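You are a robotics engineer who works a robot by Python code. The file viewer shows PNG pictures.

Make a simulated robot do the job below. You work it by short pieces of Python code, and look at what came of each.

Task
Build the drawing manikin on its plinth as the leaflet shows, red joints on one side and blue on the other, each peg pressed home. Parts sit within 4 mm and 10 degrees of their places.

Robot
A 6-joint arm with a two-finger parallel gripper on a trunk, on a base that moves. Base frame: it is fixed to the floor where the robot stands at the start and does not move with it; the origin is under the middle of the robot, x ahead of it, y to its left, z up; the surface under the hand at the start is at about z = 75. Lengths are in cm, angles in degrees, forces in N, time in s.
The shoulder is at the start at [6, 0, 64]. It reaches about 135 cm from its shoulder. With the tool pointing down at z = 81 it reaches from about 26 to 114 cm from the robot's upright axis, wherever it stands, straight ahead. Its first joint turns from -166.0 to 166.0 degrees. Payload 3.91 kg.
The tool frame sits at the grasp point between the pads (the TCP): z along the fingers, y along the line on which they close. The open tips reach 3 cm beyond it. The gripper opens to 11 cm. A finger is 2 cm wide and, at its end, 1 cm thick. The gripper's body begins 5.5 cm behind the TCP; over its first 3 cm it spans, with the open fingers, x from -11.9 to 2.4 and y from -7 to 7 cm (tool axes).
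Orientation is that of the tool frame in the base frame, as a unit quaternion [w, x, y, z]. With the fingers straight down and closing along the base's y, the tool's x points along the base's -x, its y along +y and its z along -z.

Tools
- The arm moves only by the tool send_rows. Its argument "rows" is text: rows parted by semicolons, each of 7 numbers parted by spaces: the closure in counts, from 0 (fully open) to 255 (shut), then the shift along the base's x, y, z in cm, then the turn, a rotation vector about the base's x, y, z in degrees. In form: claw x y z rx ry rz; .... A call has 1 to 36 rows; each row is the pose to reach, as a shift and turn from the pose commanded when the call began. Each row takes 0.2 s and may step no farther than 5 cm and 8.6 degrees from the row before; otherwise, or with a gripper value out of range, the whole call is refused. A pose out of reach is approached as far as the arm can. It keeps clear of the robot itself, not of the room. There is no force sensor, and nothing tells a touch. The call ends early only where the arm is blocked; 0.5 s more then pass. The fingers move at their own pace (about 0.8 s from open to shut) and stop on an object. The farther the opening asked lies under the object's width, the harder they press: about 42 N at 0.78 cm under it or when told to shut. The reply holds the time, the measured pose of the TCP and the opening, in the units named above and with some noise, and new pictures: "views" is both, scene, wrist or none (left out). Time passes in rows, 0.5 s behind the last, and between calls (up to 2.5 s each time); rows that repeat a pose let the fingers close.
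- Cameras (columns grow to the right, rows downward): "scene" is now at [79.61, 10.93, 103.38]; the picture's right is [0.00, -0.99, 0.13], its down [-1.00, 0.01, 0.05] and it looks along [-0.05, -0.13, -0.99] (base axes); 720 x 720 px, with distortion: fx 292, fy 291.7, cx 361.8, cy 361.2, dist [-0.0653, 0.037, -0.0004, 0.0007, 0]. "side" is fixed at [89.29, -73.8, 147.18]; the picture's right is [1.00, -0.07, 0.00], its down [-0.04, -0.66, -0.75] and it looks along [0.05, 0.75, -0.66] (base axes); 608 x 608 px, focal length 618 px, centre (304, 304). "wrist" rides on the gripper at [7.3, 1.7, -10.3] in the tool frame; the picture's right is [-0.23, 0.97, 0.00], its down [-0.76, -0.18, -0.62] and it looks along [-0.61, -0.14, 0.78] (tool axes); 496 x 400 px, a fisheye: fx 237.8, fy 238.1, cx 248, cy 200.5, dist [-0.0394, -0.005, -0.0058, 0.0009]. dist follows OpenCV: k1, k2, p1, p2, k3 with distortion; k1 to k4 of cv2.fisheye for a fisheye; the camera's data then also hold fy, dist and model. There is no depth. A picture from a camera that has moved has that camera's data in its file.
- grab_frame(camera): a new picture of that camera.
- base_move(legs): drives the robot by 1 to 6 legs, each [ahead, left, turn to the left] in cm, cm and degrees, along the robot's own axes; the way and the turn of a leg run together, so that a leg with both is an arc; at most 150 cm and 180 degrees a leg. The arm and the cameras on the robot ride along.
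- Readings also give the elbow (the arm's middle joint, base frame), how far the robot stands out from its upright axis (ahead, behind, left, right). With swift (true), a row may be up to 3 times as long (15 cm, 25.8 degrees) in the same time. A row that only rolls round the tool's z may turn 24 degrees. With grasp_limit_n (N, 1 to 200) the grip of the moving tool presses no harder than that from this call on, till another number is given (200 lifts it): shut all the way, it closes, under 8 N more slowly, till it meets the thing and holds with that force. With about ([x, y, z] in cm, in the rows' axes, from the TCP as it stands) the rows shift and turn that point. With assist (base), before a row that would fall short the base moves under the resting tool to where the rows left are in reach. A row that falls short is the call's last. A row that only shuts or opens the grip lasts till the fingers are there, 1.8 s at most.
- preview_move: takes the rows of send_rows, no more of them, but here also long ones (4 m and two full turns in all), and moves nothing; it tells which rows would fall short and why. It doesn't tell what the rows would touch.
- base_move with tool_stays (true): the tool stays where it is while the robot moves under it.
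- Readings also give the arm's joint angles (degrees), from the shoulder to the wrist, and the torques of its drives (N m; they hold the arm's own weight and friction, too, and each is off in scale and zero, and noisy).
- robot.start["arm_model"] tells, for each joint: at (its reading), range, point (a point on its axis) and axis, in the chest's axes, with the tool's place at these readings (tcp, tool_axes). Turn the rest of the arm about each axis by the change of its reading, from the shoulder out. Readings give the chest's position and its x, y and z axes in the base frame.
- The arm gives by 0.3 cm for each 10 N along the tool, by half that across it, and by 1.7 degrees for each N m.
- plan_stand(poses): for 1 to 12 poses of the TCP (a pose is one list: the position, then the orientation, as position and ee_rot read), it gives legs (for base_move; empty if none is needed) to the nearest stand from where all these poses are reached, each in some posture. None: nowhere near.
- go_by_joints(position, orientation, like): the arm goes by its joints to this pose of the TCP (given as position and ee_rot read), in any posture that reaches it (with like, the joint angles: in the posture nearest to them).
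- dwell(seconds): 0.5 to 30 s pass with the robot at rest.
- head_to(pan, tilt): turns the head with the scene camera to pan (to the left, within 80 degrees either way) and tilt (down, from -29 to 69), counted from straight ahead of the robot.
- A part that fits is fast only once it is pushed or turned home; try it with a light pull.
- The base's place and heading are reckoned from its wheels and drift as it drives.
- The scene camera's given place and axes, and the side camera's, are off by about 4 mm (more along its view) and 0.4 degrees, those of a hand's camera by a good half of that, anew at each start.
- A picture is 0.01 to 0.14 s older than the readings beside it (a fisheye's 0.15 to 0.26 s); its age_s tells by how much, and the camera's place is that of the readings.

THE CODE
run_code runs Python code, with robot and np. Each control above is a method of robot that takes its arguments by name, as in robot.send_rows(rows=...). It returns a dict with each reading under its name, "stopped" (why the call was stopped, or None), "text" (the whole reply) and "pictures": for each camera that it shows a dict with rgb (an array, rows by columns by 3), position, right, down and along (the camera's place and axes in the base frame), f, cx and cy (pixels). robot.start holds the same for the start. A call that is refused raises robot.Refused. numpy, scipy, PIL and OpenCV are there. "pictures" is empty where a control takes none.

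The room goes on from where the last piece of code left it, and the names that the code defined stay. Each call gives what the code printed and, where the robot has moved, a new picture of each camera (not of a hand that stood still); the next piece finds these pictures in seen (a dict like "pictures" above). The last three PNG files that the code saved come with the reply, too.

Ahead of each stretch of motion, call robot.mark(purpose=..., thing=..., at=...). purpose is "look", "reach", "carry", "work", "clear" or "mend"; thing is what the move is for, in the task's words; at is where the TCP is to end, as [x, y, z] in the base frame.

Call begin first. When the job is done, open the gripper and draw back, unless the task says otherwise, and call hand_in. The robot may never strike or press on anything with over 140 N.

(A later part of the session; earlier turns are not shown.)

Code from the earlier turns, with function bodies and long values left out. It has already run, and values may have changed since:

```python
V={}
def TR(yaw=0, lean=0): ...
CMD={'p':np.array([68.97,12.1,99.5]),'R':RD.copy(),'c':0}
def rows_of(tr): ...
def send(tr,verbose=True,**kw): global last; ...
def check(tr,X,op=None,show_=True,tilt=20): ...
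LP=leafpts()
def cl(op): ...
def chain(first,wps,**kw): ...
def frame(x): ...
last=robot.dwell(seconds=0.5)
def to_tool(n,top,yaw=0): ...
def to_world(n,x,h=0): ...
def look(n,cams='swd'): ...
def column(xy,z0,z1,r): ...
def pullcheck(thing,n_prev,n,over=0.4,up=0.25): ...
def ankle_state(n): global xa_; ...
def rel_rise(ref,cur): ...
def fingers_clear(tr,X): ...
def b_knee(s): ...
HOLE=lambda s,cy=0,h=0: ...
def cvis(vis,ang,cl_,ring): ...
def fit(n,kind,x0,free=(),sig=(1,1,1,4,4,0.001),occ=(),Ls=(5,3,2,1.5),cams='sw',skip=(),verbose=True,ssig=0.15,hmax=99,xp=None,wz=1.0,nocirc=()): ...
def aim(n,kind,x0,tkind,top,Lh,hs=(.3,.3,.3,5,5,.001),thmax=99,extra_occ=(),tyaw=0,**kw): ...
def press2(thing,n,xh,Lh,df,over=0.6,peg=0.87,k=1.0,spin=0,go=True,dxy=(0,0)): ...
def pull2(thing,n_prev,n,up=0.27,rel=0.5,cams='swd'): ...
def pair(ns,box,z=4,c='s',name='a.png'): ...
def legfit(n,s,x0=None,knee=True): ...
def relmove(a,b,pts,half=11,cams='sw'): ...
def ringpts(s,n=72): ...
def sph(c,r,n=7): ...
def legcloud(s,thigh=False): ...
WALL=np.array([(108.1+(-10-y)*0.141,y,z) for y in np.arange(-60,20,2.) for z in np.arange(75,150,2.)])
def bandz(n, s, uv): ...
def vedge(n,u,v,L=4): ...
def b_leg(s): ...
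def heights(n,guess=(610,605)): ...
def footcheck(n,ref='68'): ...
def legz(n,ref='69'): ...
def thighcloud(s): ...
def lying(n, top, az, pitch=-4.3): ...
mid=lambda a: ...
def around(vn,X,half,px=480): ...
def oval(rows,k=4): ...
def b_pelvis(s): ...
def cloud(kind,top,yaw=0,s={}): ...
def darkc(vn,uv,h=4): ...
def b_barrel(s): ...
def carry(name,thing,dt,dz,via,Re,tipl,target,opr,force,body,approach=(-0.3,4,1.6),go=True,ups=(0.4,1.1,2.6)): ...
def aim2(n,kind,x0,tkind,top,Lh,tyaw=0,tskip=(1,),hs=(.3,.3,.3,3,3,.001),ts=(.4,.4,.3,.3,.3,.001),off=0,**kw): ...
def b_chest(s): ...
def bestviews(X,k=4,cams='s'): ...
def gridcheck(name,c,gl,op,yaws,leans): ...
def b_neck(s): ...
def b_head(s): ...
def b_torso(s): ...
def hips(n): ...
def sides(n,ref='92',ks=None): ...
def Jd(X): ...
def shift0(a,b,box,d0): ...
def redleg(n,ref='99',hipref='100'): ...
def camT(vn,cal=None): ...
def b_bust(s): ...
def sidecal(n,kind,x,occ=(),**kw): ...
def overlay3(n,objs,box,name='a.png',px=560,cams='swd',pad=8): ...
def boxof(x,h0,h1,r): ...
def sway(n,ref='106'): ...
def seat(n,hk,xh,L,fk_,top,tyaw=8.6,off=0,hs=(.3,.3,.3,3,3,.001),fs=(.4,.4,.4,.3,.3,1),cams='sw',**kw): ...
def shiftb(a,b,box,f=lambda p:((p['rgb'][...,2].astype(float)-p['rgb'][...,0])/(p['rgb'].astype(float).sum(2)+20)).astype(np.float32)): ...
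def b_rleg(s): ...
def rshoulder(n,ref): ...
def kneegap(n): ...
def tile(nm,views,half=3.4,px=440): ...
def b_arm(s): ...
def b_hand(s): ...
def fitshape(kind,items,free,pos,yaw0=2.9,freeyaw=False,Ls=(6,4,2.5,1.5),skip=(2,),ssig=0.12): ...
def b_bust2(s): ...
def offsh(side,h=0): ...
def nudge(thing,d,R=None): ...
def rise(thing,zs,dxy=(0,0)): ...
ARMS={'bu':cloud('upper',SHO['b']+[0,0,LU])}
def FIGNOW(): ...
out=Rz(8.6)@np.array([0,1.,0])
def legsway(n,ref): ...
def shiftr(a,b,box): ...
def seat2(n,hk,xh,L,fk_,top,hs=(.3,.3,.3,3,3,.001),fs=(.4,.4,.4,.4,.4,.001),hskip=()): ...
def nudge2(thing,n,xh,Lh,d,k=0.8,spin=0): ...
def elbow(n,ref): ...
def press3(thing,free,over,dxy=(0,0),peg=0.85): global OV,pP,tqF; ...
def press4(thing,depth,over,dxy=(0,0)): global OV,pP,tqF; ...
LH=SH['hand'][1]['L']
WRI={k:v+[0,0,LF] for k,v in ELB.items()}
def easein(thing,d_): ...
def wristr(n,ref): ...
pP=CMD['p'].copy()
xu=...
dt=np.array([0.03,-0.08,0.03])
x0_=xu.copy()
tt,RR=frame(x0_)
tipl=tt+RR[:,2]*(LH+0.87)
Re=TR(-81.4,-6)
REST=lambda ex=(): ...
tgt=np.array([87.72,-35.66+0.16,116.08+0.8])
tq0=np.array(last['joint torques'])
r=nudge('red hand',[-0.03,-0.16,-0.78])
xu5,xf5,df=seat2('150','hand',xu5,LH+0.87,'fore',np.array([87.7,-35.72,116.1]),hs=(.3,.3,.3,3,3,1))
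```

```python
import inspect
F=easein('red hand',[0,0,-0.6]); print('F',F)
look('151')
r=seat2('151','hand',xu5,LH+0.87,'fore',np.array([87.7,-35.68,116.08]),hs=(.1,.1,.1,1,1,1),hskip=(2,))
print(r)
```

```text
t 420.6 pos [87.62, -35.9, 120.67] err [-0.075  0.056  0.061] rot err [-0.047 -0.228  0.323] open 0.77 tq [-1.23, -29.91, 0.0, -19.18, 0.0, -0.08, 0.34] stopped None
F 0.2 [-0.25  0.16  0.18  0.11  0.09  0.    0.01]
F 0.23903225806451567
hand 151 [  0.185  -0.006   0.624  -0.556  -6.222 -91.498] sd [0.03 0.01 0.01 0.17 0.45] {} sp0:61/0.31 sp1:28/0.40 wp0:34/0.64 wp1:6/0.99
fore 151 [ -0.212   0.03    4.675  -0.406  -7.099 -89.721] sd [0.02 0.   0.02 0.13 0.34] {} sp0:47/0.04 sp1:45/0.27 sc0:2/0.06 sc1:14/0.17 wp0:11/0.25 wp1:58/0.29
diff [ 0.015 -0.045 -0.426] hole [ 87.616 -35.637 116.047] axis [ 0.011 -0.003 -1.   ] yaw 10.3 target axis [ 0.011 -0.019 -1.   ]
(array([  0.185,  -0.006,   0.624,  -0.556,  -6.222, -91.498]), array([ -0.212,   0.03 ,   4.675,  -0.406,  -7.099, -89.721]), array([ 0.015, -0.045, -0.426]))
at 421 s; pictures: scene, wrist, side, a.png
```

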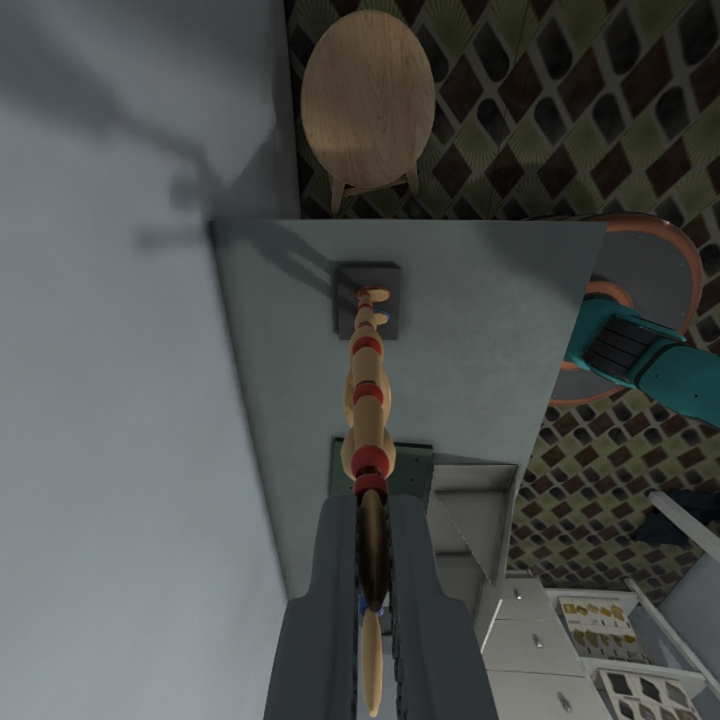

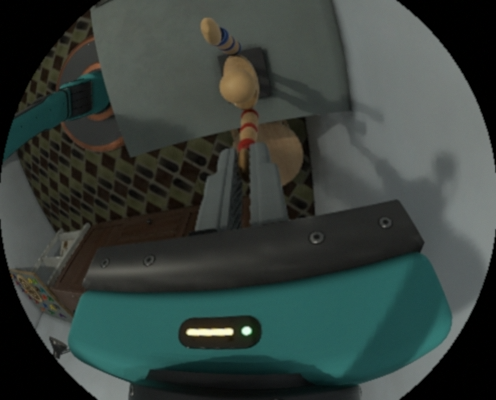

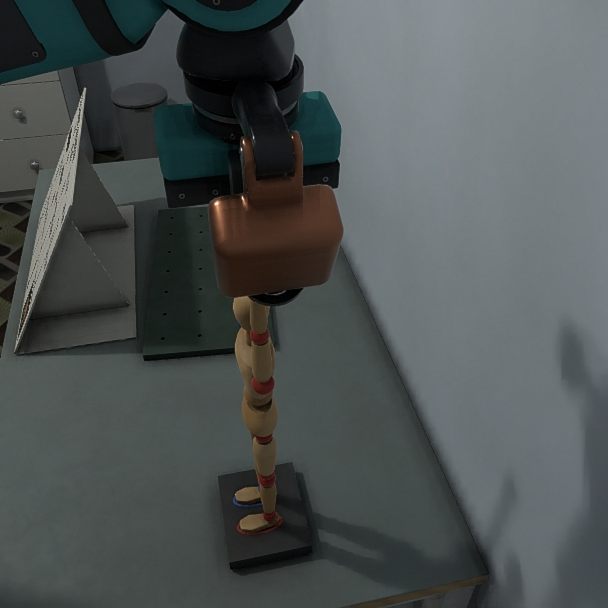

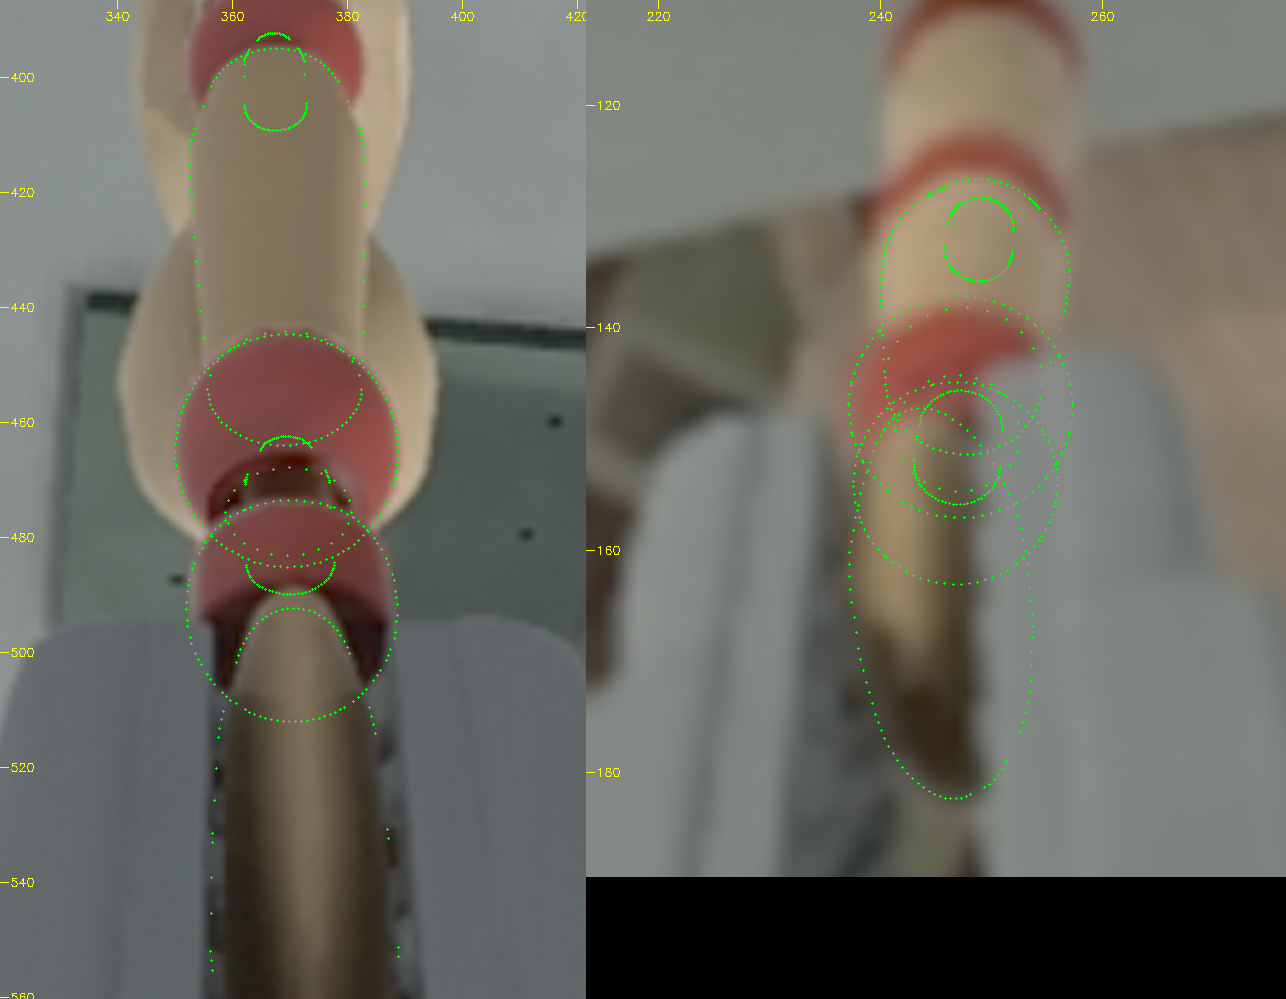

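```python
print(sway('151','150'))
r=press4('red hand',0.86-0.426,0.5)
look('152')
r=seat2('152','hand',xu5,LH+0.87,'fore',np.array([87.7,-35.68,116.08]),hs=(.1,.1,.1,1,1,1),hskip=(2,))
print(r); print(sway('152','150')); print(legsway('152','150'))
```

```text
sway 151 vs 150 rsh px [-0.23 -0.05] xy [-0.021  0.007] (1.00) hip px [-0.1  -0.01] xy [-0.01   0.001] (1.00) knee px [-0.06 -0.02] xy [-0.006  0.004] (1.00)
None
t 421.4 pos [87.58, -36.0, 120.28] err [-0.115 -0.044  0.605] rot err [-0.122 -0.315  0.319] open 0.77 tq [-2.31, -20.84, -0.06, -13.53, 0.02, -0.08, 0.36] stopped None
dtq [-1.08  9.07 -0.06  5.65  0.02  0.    0.02] F by j2 14.6 j4 11.3
hand 152 [  0.204   0.004   0.623   0.458  -6.556 -91.508] sd [0.03 0.   0.01 0.17 0.44] {} sp0:59/0.32 sp1:25/0.32 wp0:31/0.57 wp1:5/0.93
fore 152 [ -0.18    0.011   4.178  -0.309  -6.791 -89.728] sd [0.02 0.   0.02 0.13 0.29] {} sp0:38/0.06 sp1:44/0.21 sc1:14/0.14 wp0:7/0.15 wp1:57/0.24
diff [-0.033 -0.042 -0.92 ] hole [ 87.542 -35.755 116.083] axis [-0.002 -0.014 -1.   ] yaw 10.4 target axis [ 0.012 -0.016 -1.   ]
(array([  0.204,   0.004,   0.623,   0.458,  -6.556, -91.508]), array([ -0.18 ,   0.011,   4.178,  -0.309,  -6.791, -89.728]), array([-0.033, -0.042, -0.92 ]))
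sway 152 vs 150 rsh px [-0.83  0.26] xy [-0.075 -0.026] (1.00) hip px [-0.39 -0.29] xy [-0.04  0.04] (0.99) knee px [-0.18 -0.18] xy [-0.019  0.024] (0.99)
None
legs 152 vs 150 hip px [-0.39 -0.29] xy [-0.04  0.04] (0.99) knee px [-0.18 -0.18] xy [-0.019  0.024] (0.99) ankle px [ 0.02 -0.08] xy [0.003 0.01 ] (1.00)
None
at 421 s; pictures: scene, wrist, side, a.png
```

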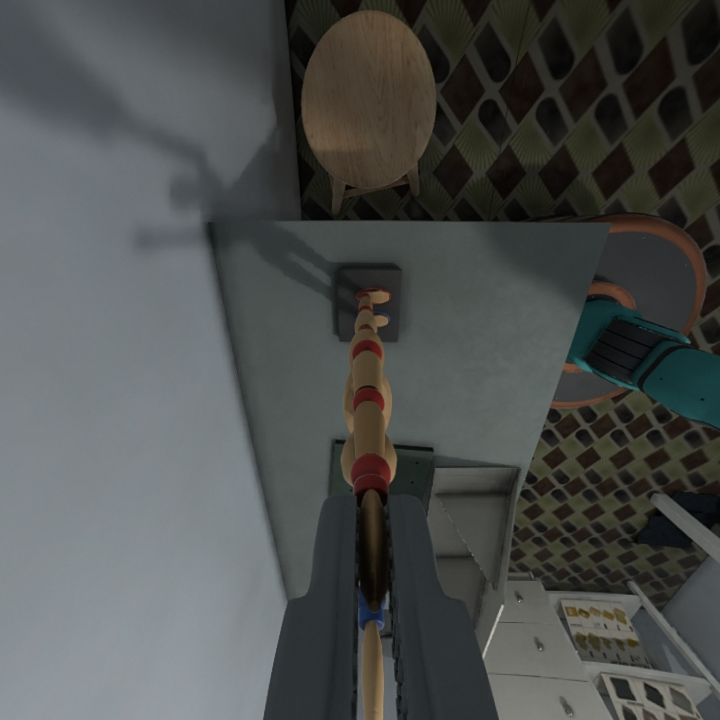

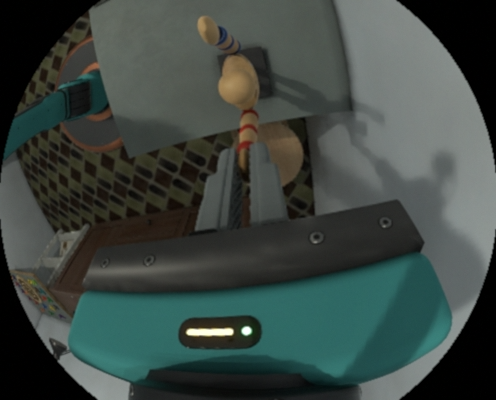

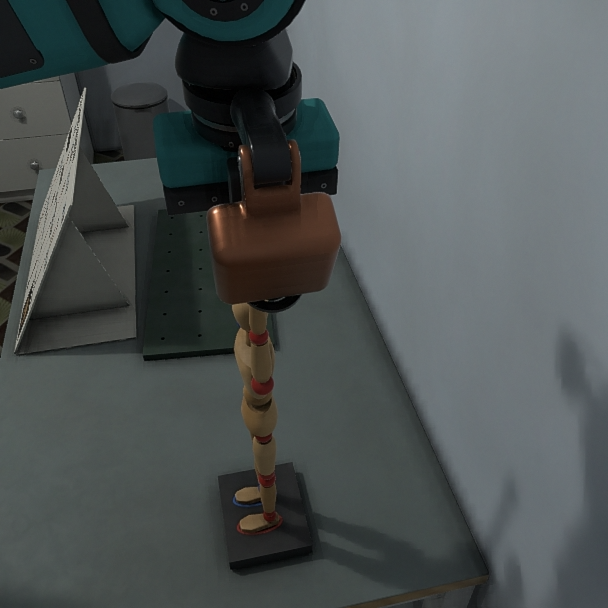

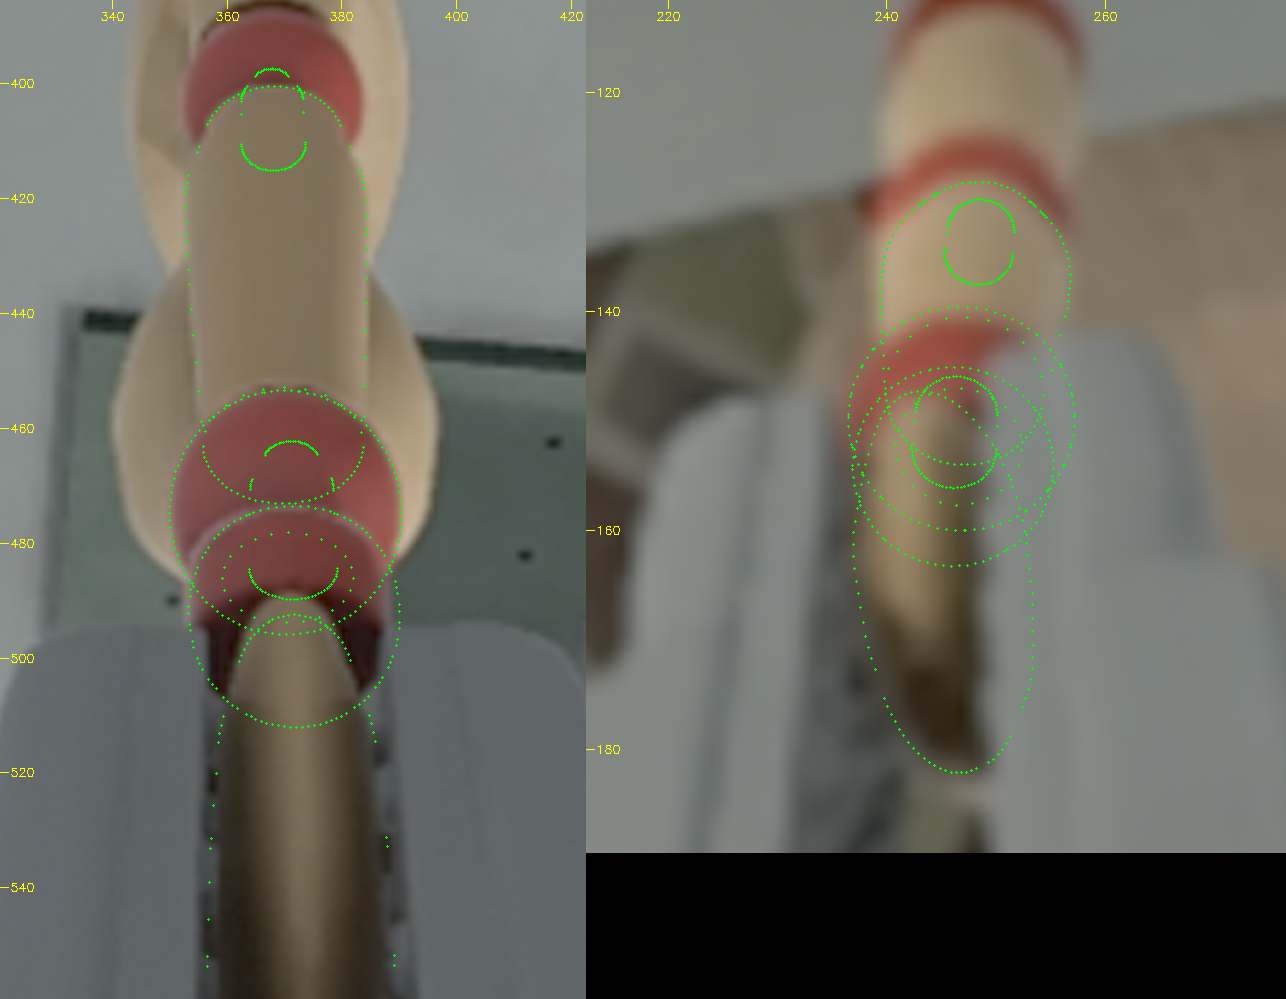

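```python
r=rise('red hand',(0.3,0.55))
look('153')
r=seat2('153','hand',xu5,LH+0.87,'fore',np.array([87.7,-35.68,116.08]),hs=(.1,.1,.1,1,1,1),hskip=(2,))
print(r); sway('153','150'); legsway('153','150')
```

```text
t 422.1 pos [87.7, -35.89, 120.33] err [0.005 0.066 0.105] rot err [-0.059 -0.067  0.331] open 0.77 tq [-1.19, -28.09, -0.13, -18.66, 0.09, 0.01, 0.39] stopped None
dtq [ 0.04  1.82 -0.13  0.52  0.09  0.09  0.05] F by j2 2.9 j4 1.0
hand 153 [  0.192   0.01    0.621   0.65   -6.541 -91.703] sd [0.02 0.   0.01 0.17 0.41] {} sp0:61/0.25 sp1:24/0.28 wp0:31/0.61 wp1:5/0.96
fore 153 [ -0.183   0.006   4.193  -0.207  -6.774 -89.729] sd [0.02 0.   0.02 0.13 0.31] {} sp0:37/0.11 sp1:46/0.26 sc1:14/0.15 wp0:7/0.19 wp1:57/0.25
diff [-0.039 -0.052 -0.903] hole [ 87.68  -35.657 116.14 ] axis [-0.008 -0.014 -1.   ] yaw 10.6 target axis [ 0.007 -0.015 -1.   ]
(array([  0.192,   0.01 ,   0.621,   0.65 ,  -6.541, -91.703]), array([ -0.183,   0.006,   4.193,  -0.207,  -6.774, -89.729]), array([-0.039, -0.052, -0.903]))
sway 153 vs 150 rsh px [-0.16  0.22] xy [-0.015 -0.025] (1.00) hip px [-0.12 -0.16] xy [-0.012  0.021] (0.99) knee px [-0.07 -0.09] xy [-0.008  0.013] (0.99)
legs 153 vs 150 hip px [-0.12 -0.16] xy [-0.012  0.021] (0.99) knee px [-0.07 -0.09] xy [-0.008  0.013] (0.99) ankle px [ 0.04 -0.02] xy [0.005 0.003] (1.00)
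at 422 s; pictures: scene, wrist, side, a.png
```

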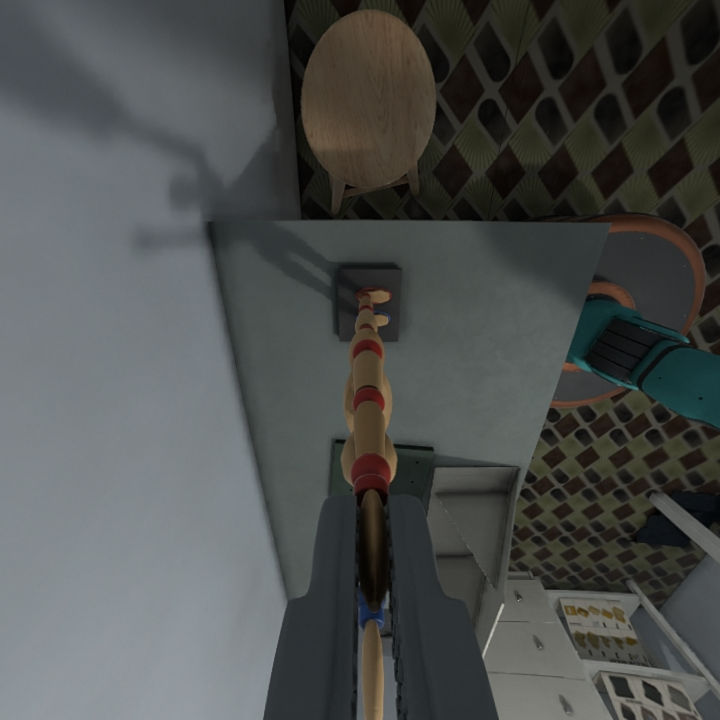

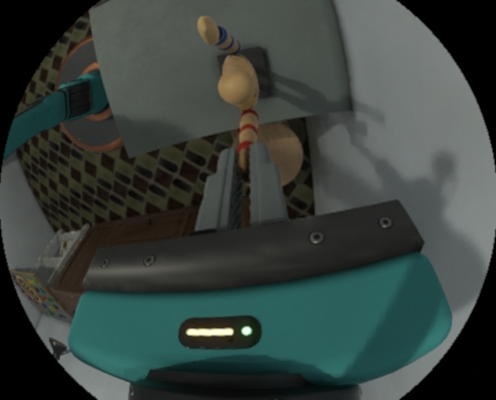

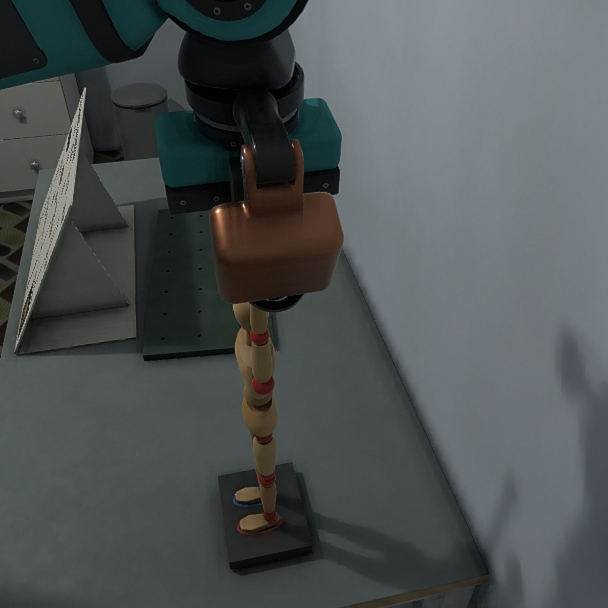

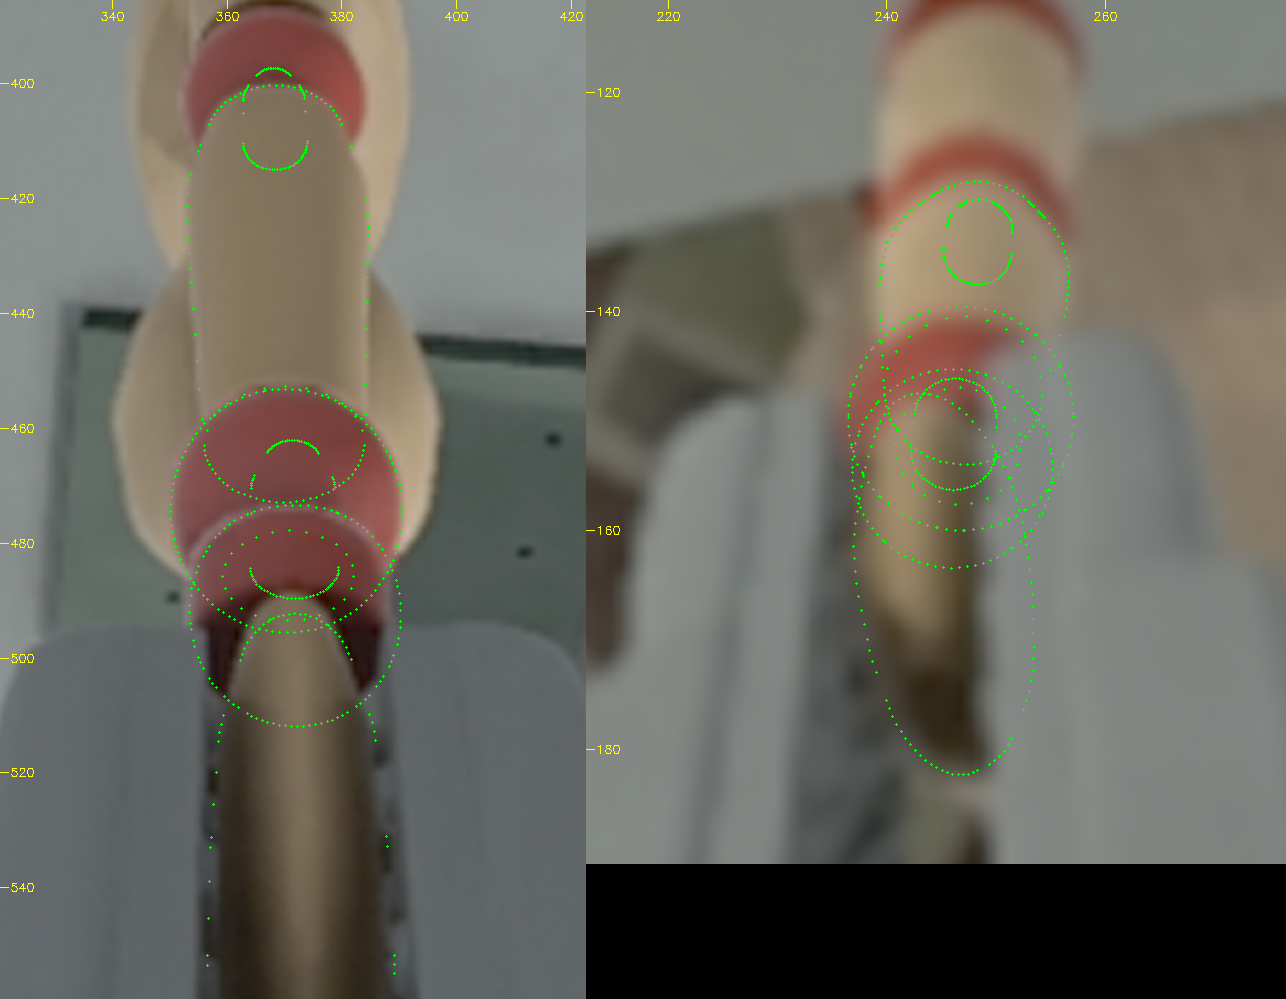

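```python
r=rise('red hand',(0.73,))
look('154')
r=seat2('154','hand',xu5,LH+0.87,'fore',np.array([87.7,-35.68,116.08]),hs=(.1,.1,.1,1,1,1),hskip=(2,))
print(r); sway('154','150'); legsway('154','150')
print([k for k in V if k.endswith('153')])
```

```text
t 422.5 pos [87.76, -35.96, 120.36] err [ 0.065 -0.004 -0.045] rot err [-0.059 -0.067  0.331] open 0.77 tq [-1.28, -32.18, 0.03, -21.18, -0.03, 0.06, 0.42] stopped None
dtq [-0.05 -2.27  0.03 -2.   -0.03  0.14  0.08] F by j2 -3.7 j4 -4.0
hand 154 [  0.19    0.008   0.619   0.593  -6.563 -91.6  ] sd [0.02 0.   0.01 0.16 0.42] {} sp0:60/0.27 sp1:24/0.31 wp0:32/0.67 wp1:6/0.86
fore 154 [ -0.186   0.005   4.191  -0.19   -6.822 -89.678] sd [0.02 0.   0.02 0.13 0.32] {} sp0:37/0.11 sp1:45/0.23 sc1:14/0.15 wp0:7/0.23 wp1:58/0.26
diff [-0.036 -0.052 -0.904] hole [ 87.741 -35.643 116.147] axis [-0.008 -0.013 -1.   ] yaw 10.6 target axis [ 0.006 -0.016 -1.   ]
(array([  0.19 ,   0.008,   0.619,   0.593,  -6.563, -91.6  ]), array([ -0.186,   0.005,   4.191,  -0.19 ,  -6.822, -89.678]), array([-0.036, -0.052, -0.904]))
sway 154 vs 150 rsh px [ 0.21 -0.19] xy [0.019 0.021] (1.00) hip px [0.13 0.13] xy [ 0.013 -0.018] (0.99) knee px [0.07 0.1 ] xy [ 0.008 -0.014] (0.99)
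legs 154 vs 150 hip px [0.13 0.13] xy [ 0.013 -0.018] (0.99) knee px [0.07 0.1 ] xy [ 0.008 -0.014] (0.99) ankle px [0.04 0.05] xy [ 0.005 -0.007] (1.00)
['s153', 'w153', 'd153']
at 423 s; pictures: scene, wrist, side, a.png
```

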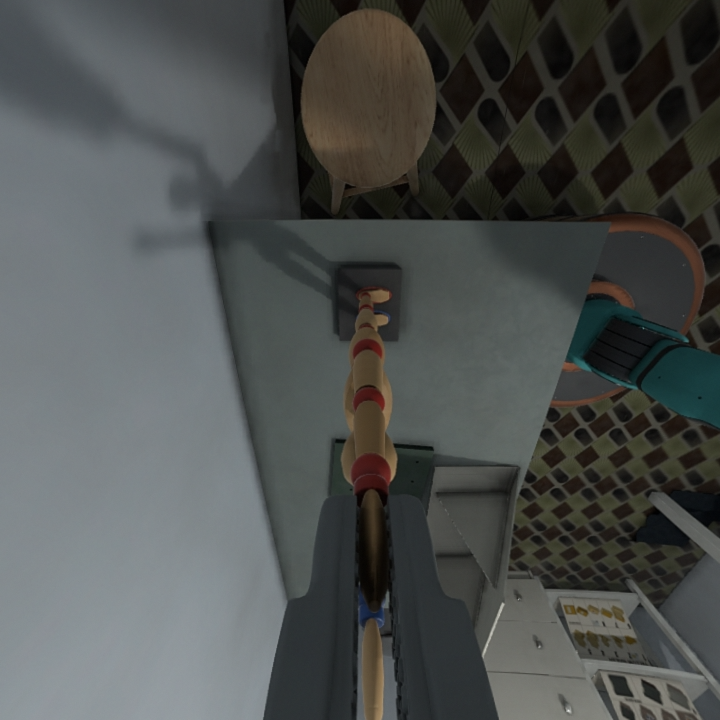

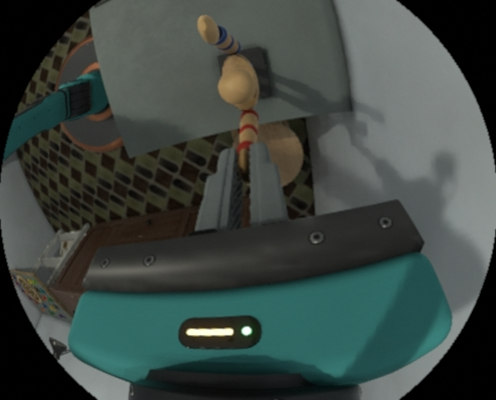

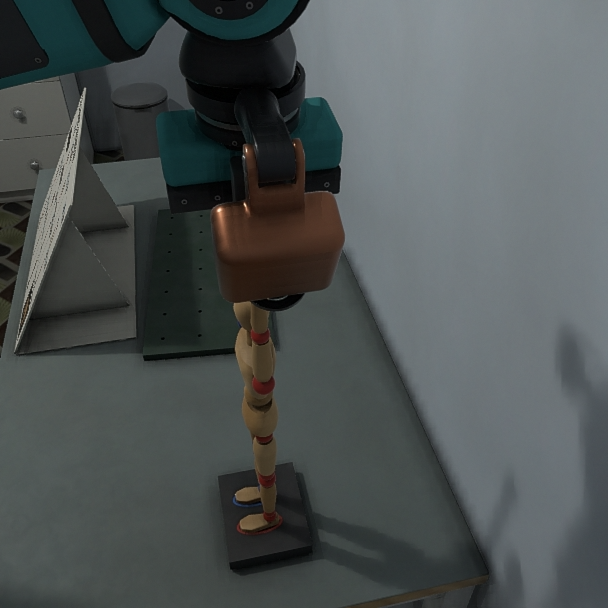

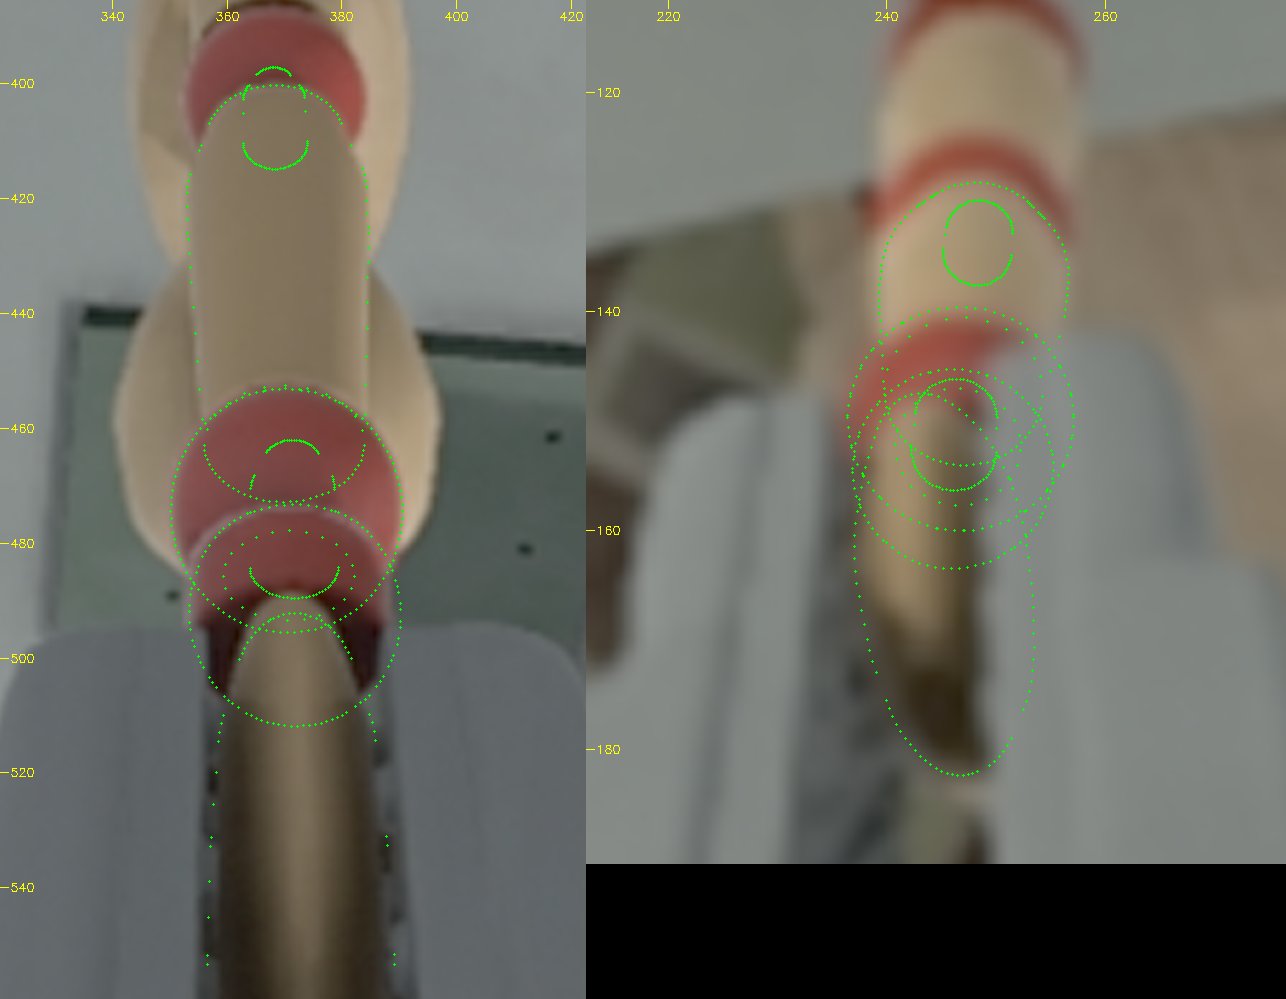

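```python
print('wrist ball in scene',shiftr(V['s153'],V['s154'],(346,448,394,474)))
print('elbow in scene',shiftr(V['s153'],V['s154'],(348,383,390,412)))
print('shoulder in scene',shiftr(V['s153'],V['s154'],(348,336,388,362)))
print('gripper in side',shift0(V['d153'],V['d154'],(205,190,345,305),(0,0)))
print('elbow in side',shiftr(V['d153'],V['d154'],(245,326,275,352)), 'shoulder', shiftr(V['d153'],V['d154'],(247,372,279,398)))
print('knee side',shiftr(V['d153'],V['d154'],(252,470,282,492)))
print({k:last[k] for k in last if k not in('pictures','text')})
```

```text
wrist ball in scene (array([ 0.01, -0.  ]), 0.999)
elbow in scene (array([ 0.1 , -0.17]), 0.998)
shoulder in scene (array([ 0.12, -0.49]), 0.999)
gripper in side (array([ 1.259, -0.923]), 0.997)
elbow in side (array([ 0.49, -0.61]), 0.996) shoulder (array([ 0.35, -0.37]), 0.998)
knee side (array([0.14, 0.16]), 0.993)
{'stopped': None, 'clock': 422.5, 'position': [87.76, -35.96, 120.36], 'ee_rot': [-0.039, 0.649, 0.759, 0.034], 'opening': 0.77, 'joint angles': [9.9, 6.9, 0.0, 67.9, 5.9, 106.7, 72.9], 'joint torques': [-1.28, -32.18, 0.03, -21.18, -0.03, 0.06, 0.42], 'elbow': [36.75, -28.84, 122.37], "joints allow a turn about the tool's z of": [80.0, -220.0], 'robot x, y, heading': [19.27, -27.21, 0.2], 'stands out': [74.7, 30.5, 30.5, 30.5], 'chest position': [25.27, -27.09, 64.04], 'chest axes': [[1.0, 0.0022, -0.0037], [-0.0022, 1.0, 0.0004], [0.0037, -0.0004, 1.0]], 'head pan, tilt': [0.1, 19.9]}
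at 423 s; pictures: none, as the robot has not moved
```

```python
ARMS['rh']=cloud('hand',np.array([87.7,-35.68,116.08+LH]),8.6)
print(ARMS['rh'].min(0),ARMS['rh'].max(0))
R0=CMD['R'].copy(); c=cl(2.8); p=pP+[0,0,0.62]
rel=[(p,R0,255),(p,R0,c),(p,R0,c),(p+[0,-0.3,0.9],R0,c),(p+[0,-1.5,2.4],R0,c)]
tr=chain(rel,[(p+[-0.3,-4.5,3.4],R0,c),(p+[-5,-8,3.2],R0,cl(6)),(np.array([71,-44,121.0]),R0,0)])
print(len(tr))
for t in tr: print(t[0].round(1),round(t[2]))
check(tr[1:],FIGNOW()); check(tr[5:],FIGNOW()); check(tr[-1:],FIGNOW()); check(tr,WALL); check(tr,LP)
print(robot.preview_move(rows=rows_of(tr))['text'])
```

```text
[ 87.082 -36.573 115.21 ] [ 88.318 -34.787 119.706]
12
[ 87.7 -36.  120.3] 255
[ 87.7 -36.  120.3] 190
[ 87.7 -36.  120.3] 190
[ 87.7 -36.3 121.2] 190
[ 87.7 -37.5 122.7] 190
[ 87.6 -39.4 123.5] 190
[ 86.2 -42.2 123.7] 162
[ 82.8 -44.  123.5] 118
[ 79.7 -44.  123.1] 84
[ 76.3 -44.  122.4] 49
[ 72.7 -44.  121.5] 15
[ 71. -44. 121.] 0
rows 11 {'fore': 16.1, 'wrist': 16.8, 'body': 6.1, 'neck': 9.0, 'wcam': 10.4, 'scam': 7.5, 'brk': 11.6, 'fing': 0.8} q end [ 22.  -6.   0.  82.   5. 107.  61.] j6 max 111.0 j7 61.0 73.0
rows 7 {'fore': 19.0, 'wrist': 20.3, 'body': 9.6, 'neck': 12.8, 'wcam': 13.7, 'scam': 12.1, 'brk': 15.4, 'fing': 2.2} q end [ 22.  -6.   0.  82.   5. 107.  61.] j6 max 111.0 j7 61.0 71.0
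rows 1 {'fore': 26.7, 'wrist': 23.6, 'body': 13.3, 'neck': 19.5, 'wcam': 18.3, 'scam': 19.1, 'brk': 21.3, 'fing': 11.3} q end [ 22.  -6.   0.  82.   5. 107.  61.] j6 max 107.0 j7 61.0 61.0
rows 12 {'fore': 25.3, 'wrist': 18.8, 'body': 16.8, 'neck': 20.2, 'wcam': 20.4, 'scam': 20.5, 'brk': 22.2, 'fing': 21.1} q end [ 22.  -6.   0.  82.   5. 107.  61.] j6 max 111.0 j7 61.0 73.0
rows 12 {'fore': 42.1, 'wrist': 56.2, 'body': 48.2, 'neck': 52.5, 'wcam': 48.1, 'scam': 55.1, 'brk': 55.0, 'fing': 46.3} q end [ 22.  -6.   0.  82.   5. 107.  61.] j6 max 111.0 j7 61.0 73.0
every row is in reach
at 423 s; pictures: scene, wrist, side
```

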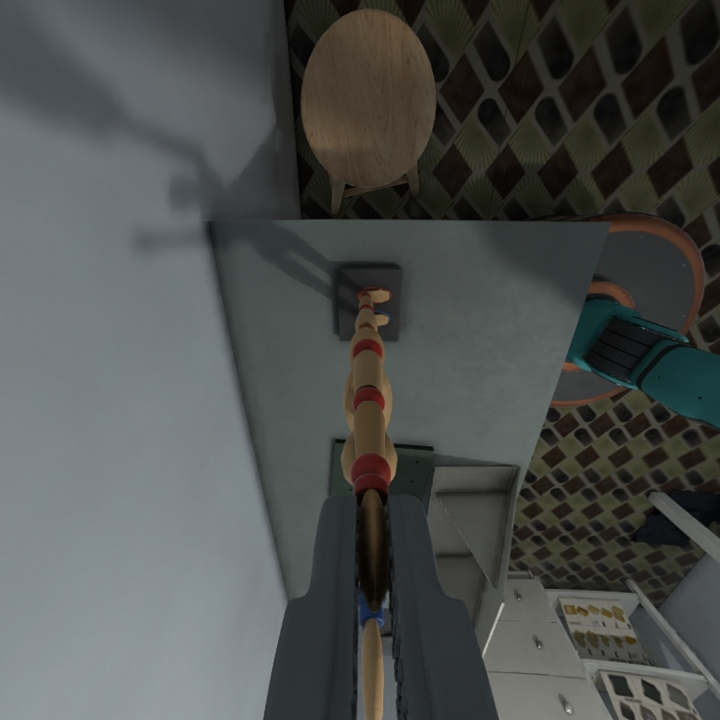

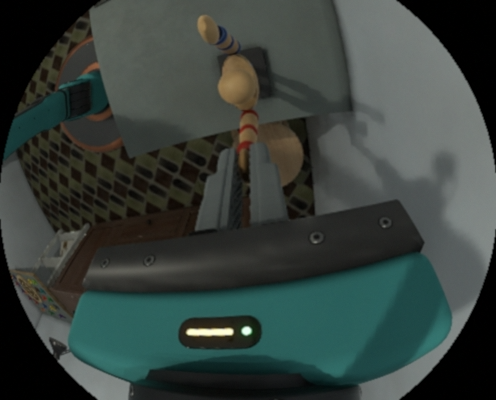

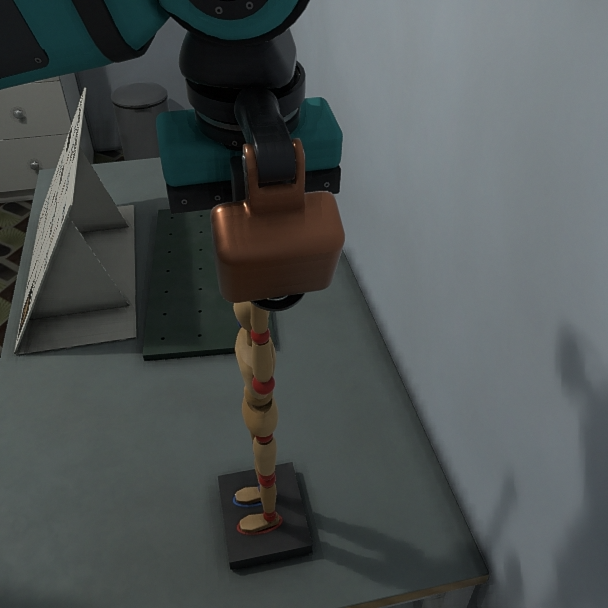

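```python
o=np.array(out); o=np.r_[o[:2],0] if len(o)>=2 else o; print(o)
rel=[(p,R0,255),(p,R0,c),(p-0.3*o+[0,0,0.8],R0,c),(p-1.5*o+[0,0,2.4],R0,c)]
tr=chain(rel,[(p-4.5*o+[-0.3,0,3.4],R0,c),(p+[-5,-8,3.2],R0,cl(6)),(np.array([70,-44,121.0]),R0,0)])
check(tr[1:],FIGNOW()); check(tr[4:],FIGNOW())
# open first in its own call so that the fingers are surely free before the rise
robot.mark(purpose='clear',thing='red hand',at=[70.0,-44.0,121.0])
r=send(tr[:2])
assert r['opening']>2.2
r=send(tr[2:])
look('155')
```

```text
[-0.15   0.989  0.   ]
rows 10 {'fore': 16.1, 'wrist': 16.8, 'body': 6.1, 'neck': 9.0, 'wcam': 10.4, 'scam': 7.5, 'brk': 11.6, 'fing': 0.9} q end [ 23.  -7.   0.  83.   5. 107.  60.] j6 max 111.0 j7 60.0 73.0
rows 7 {'fore': 18.8, 'wrist': 20.4, 'body': 9.7, 'neck': 12.9, 'wcam': 13.8, 'scam': 12.3, 'brk': 15.5, 'fing': 2.6} q end [ 23.  -7.   0.  83.   5. 107.  60.] j6 max 111.0 j7 60.0 71.0
t 423.3 pos [87.73, -35.88, 120.3] err [0.035 0.076 0.005] rot err [-0.146  0.008  0.336] open 2.79 tq [-1.68, -29.05, -0.06, -19.68, 0.06, 0.04, 0.39] stopped None
t 425.6 pos [70.05, -43.86, 121.14] err [0.05 0.14 0.14] rot err [ 0.201 -0.282  0.156] open 11.02 tq [-1.29, -13.05, -0.22, -19.73, -0.04, 0.02, 0.34] stopped None
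at 426 s; pictures: scene, wrist, side
```

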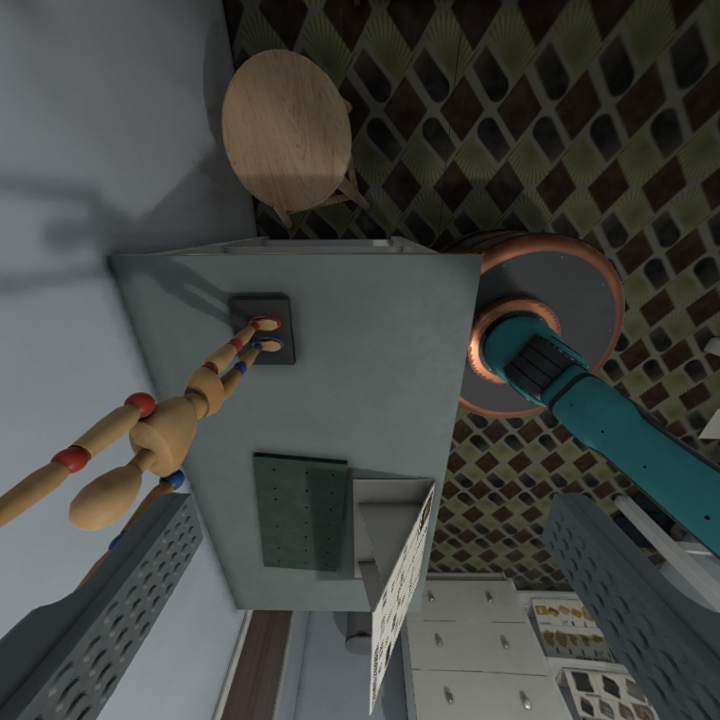

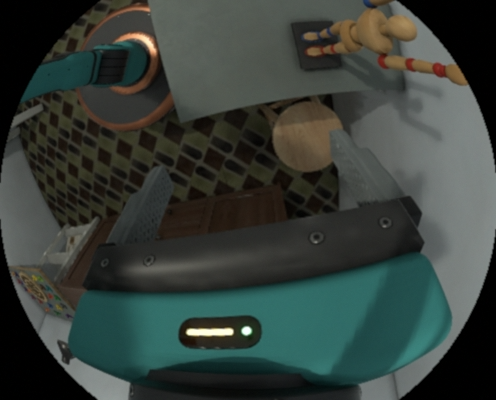

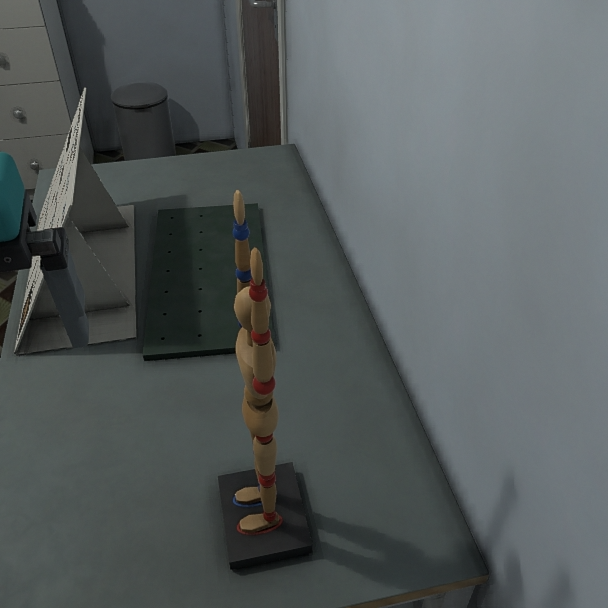

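```python
sway('155','150'); legsway('155','150'); 
for ref in ('148','149'):
    try: sway('155',ref); legsway('155',ref)
    except Exception as e: print(e)
from PIL import Image
def avg(cam,n=6):
    return np.mean([robot.grab_frame(camera=cam)['pictures'][cam]['rgb'].astype(float) for _ in range(n)],0)
A=avg('side'); B=avg('scene'); W=avg('wrist')
def crop(I,box,s): 
    im=Image.fromarray(np.clip((I/255)**0.8*255,0,255).astype(np.uint8)).crop(box); return im.resize((im.width*s,im.height*s),Image.LANCZOS)
crop(A,(200,180,330,580),3).save('f1.png'); crop(B,(0,280,310,610),4).save('f2.png'); crop(W,(280,0,490,110),6).save('f3.png')
print([k for k in V][:20])
```

```text
sway 155 vs 150 rsh px [ 0.64 -0.02] xy [ 0.057 -0.001] (1.00) hip px [ 0.32 -0.03] xy [0.033 0.002] (0.99) knee px [0.04 0.07] xy [ 0.004 -0.01 ] (1.00)
legs 155 vs 150 hip px [ 0.32 -0.03] xy [0.033 0.002] (0.99) knee px [0.04 0.07] xy [ 0.004 -0.01 ] (1.00) ankle px [-0.02  0.01] xy [-0.003 -0.001] (1.00)
sway 155 vs 148 rsh px [ 0.67 -0.01] xy [ 0.06  -0.003] (1.00) hip px [ 0.36 -0.07] xy [0.037 0.007] (0.99) knee px [0.08 0.06] xy [ 0.009 -0.009] (1.00)
legs 155 vs 148 hip px [ 0.36 -0.07] xy [0.037 0.007] (0.99) knee px [0.08 0.06] xy [ 0.009 -0.009] (1.00) ankle px [-0.    0.01] xy [-0.    -0.002] (1.00)
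sway 155 vs 149 rsh px [ 0.65 -0.03] xy [ 0.058 -0.001] (1.00) hip px [ 0.32 -0.04] xy [0.033 0.003] (0.99) knee px [0.03 0.08] xy [ 0.003 -0.01 ] (1.00)
legs 155 vs 149 hip px [ 0.32 -0.04] xy [0.033 0.003] (0.99) knee px [0.03 0.08] xy [ 0.003 -0.01 ] (1.00) ankle px [-0.02 -0.02] xy [-0.002  0.003] (1.00)
['s0', 'w0', 'd0', 's1', 'w1', 'd1', 's2', 'w2', 'd2', 's3', 'w3', 'd3', 's4', 'w4', 'd4', 's5', 'w5', 'd5', 's6', 'w6']
at 426 s; pictures: f1.png, f2.png, f3.png
```

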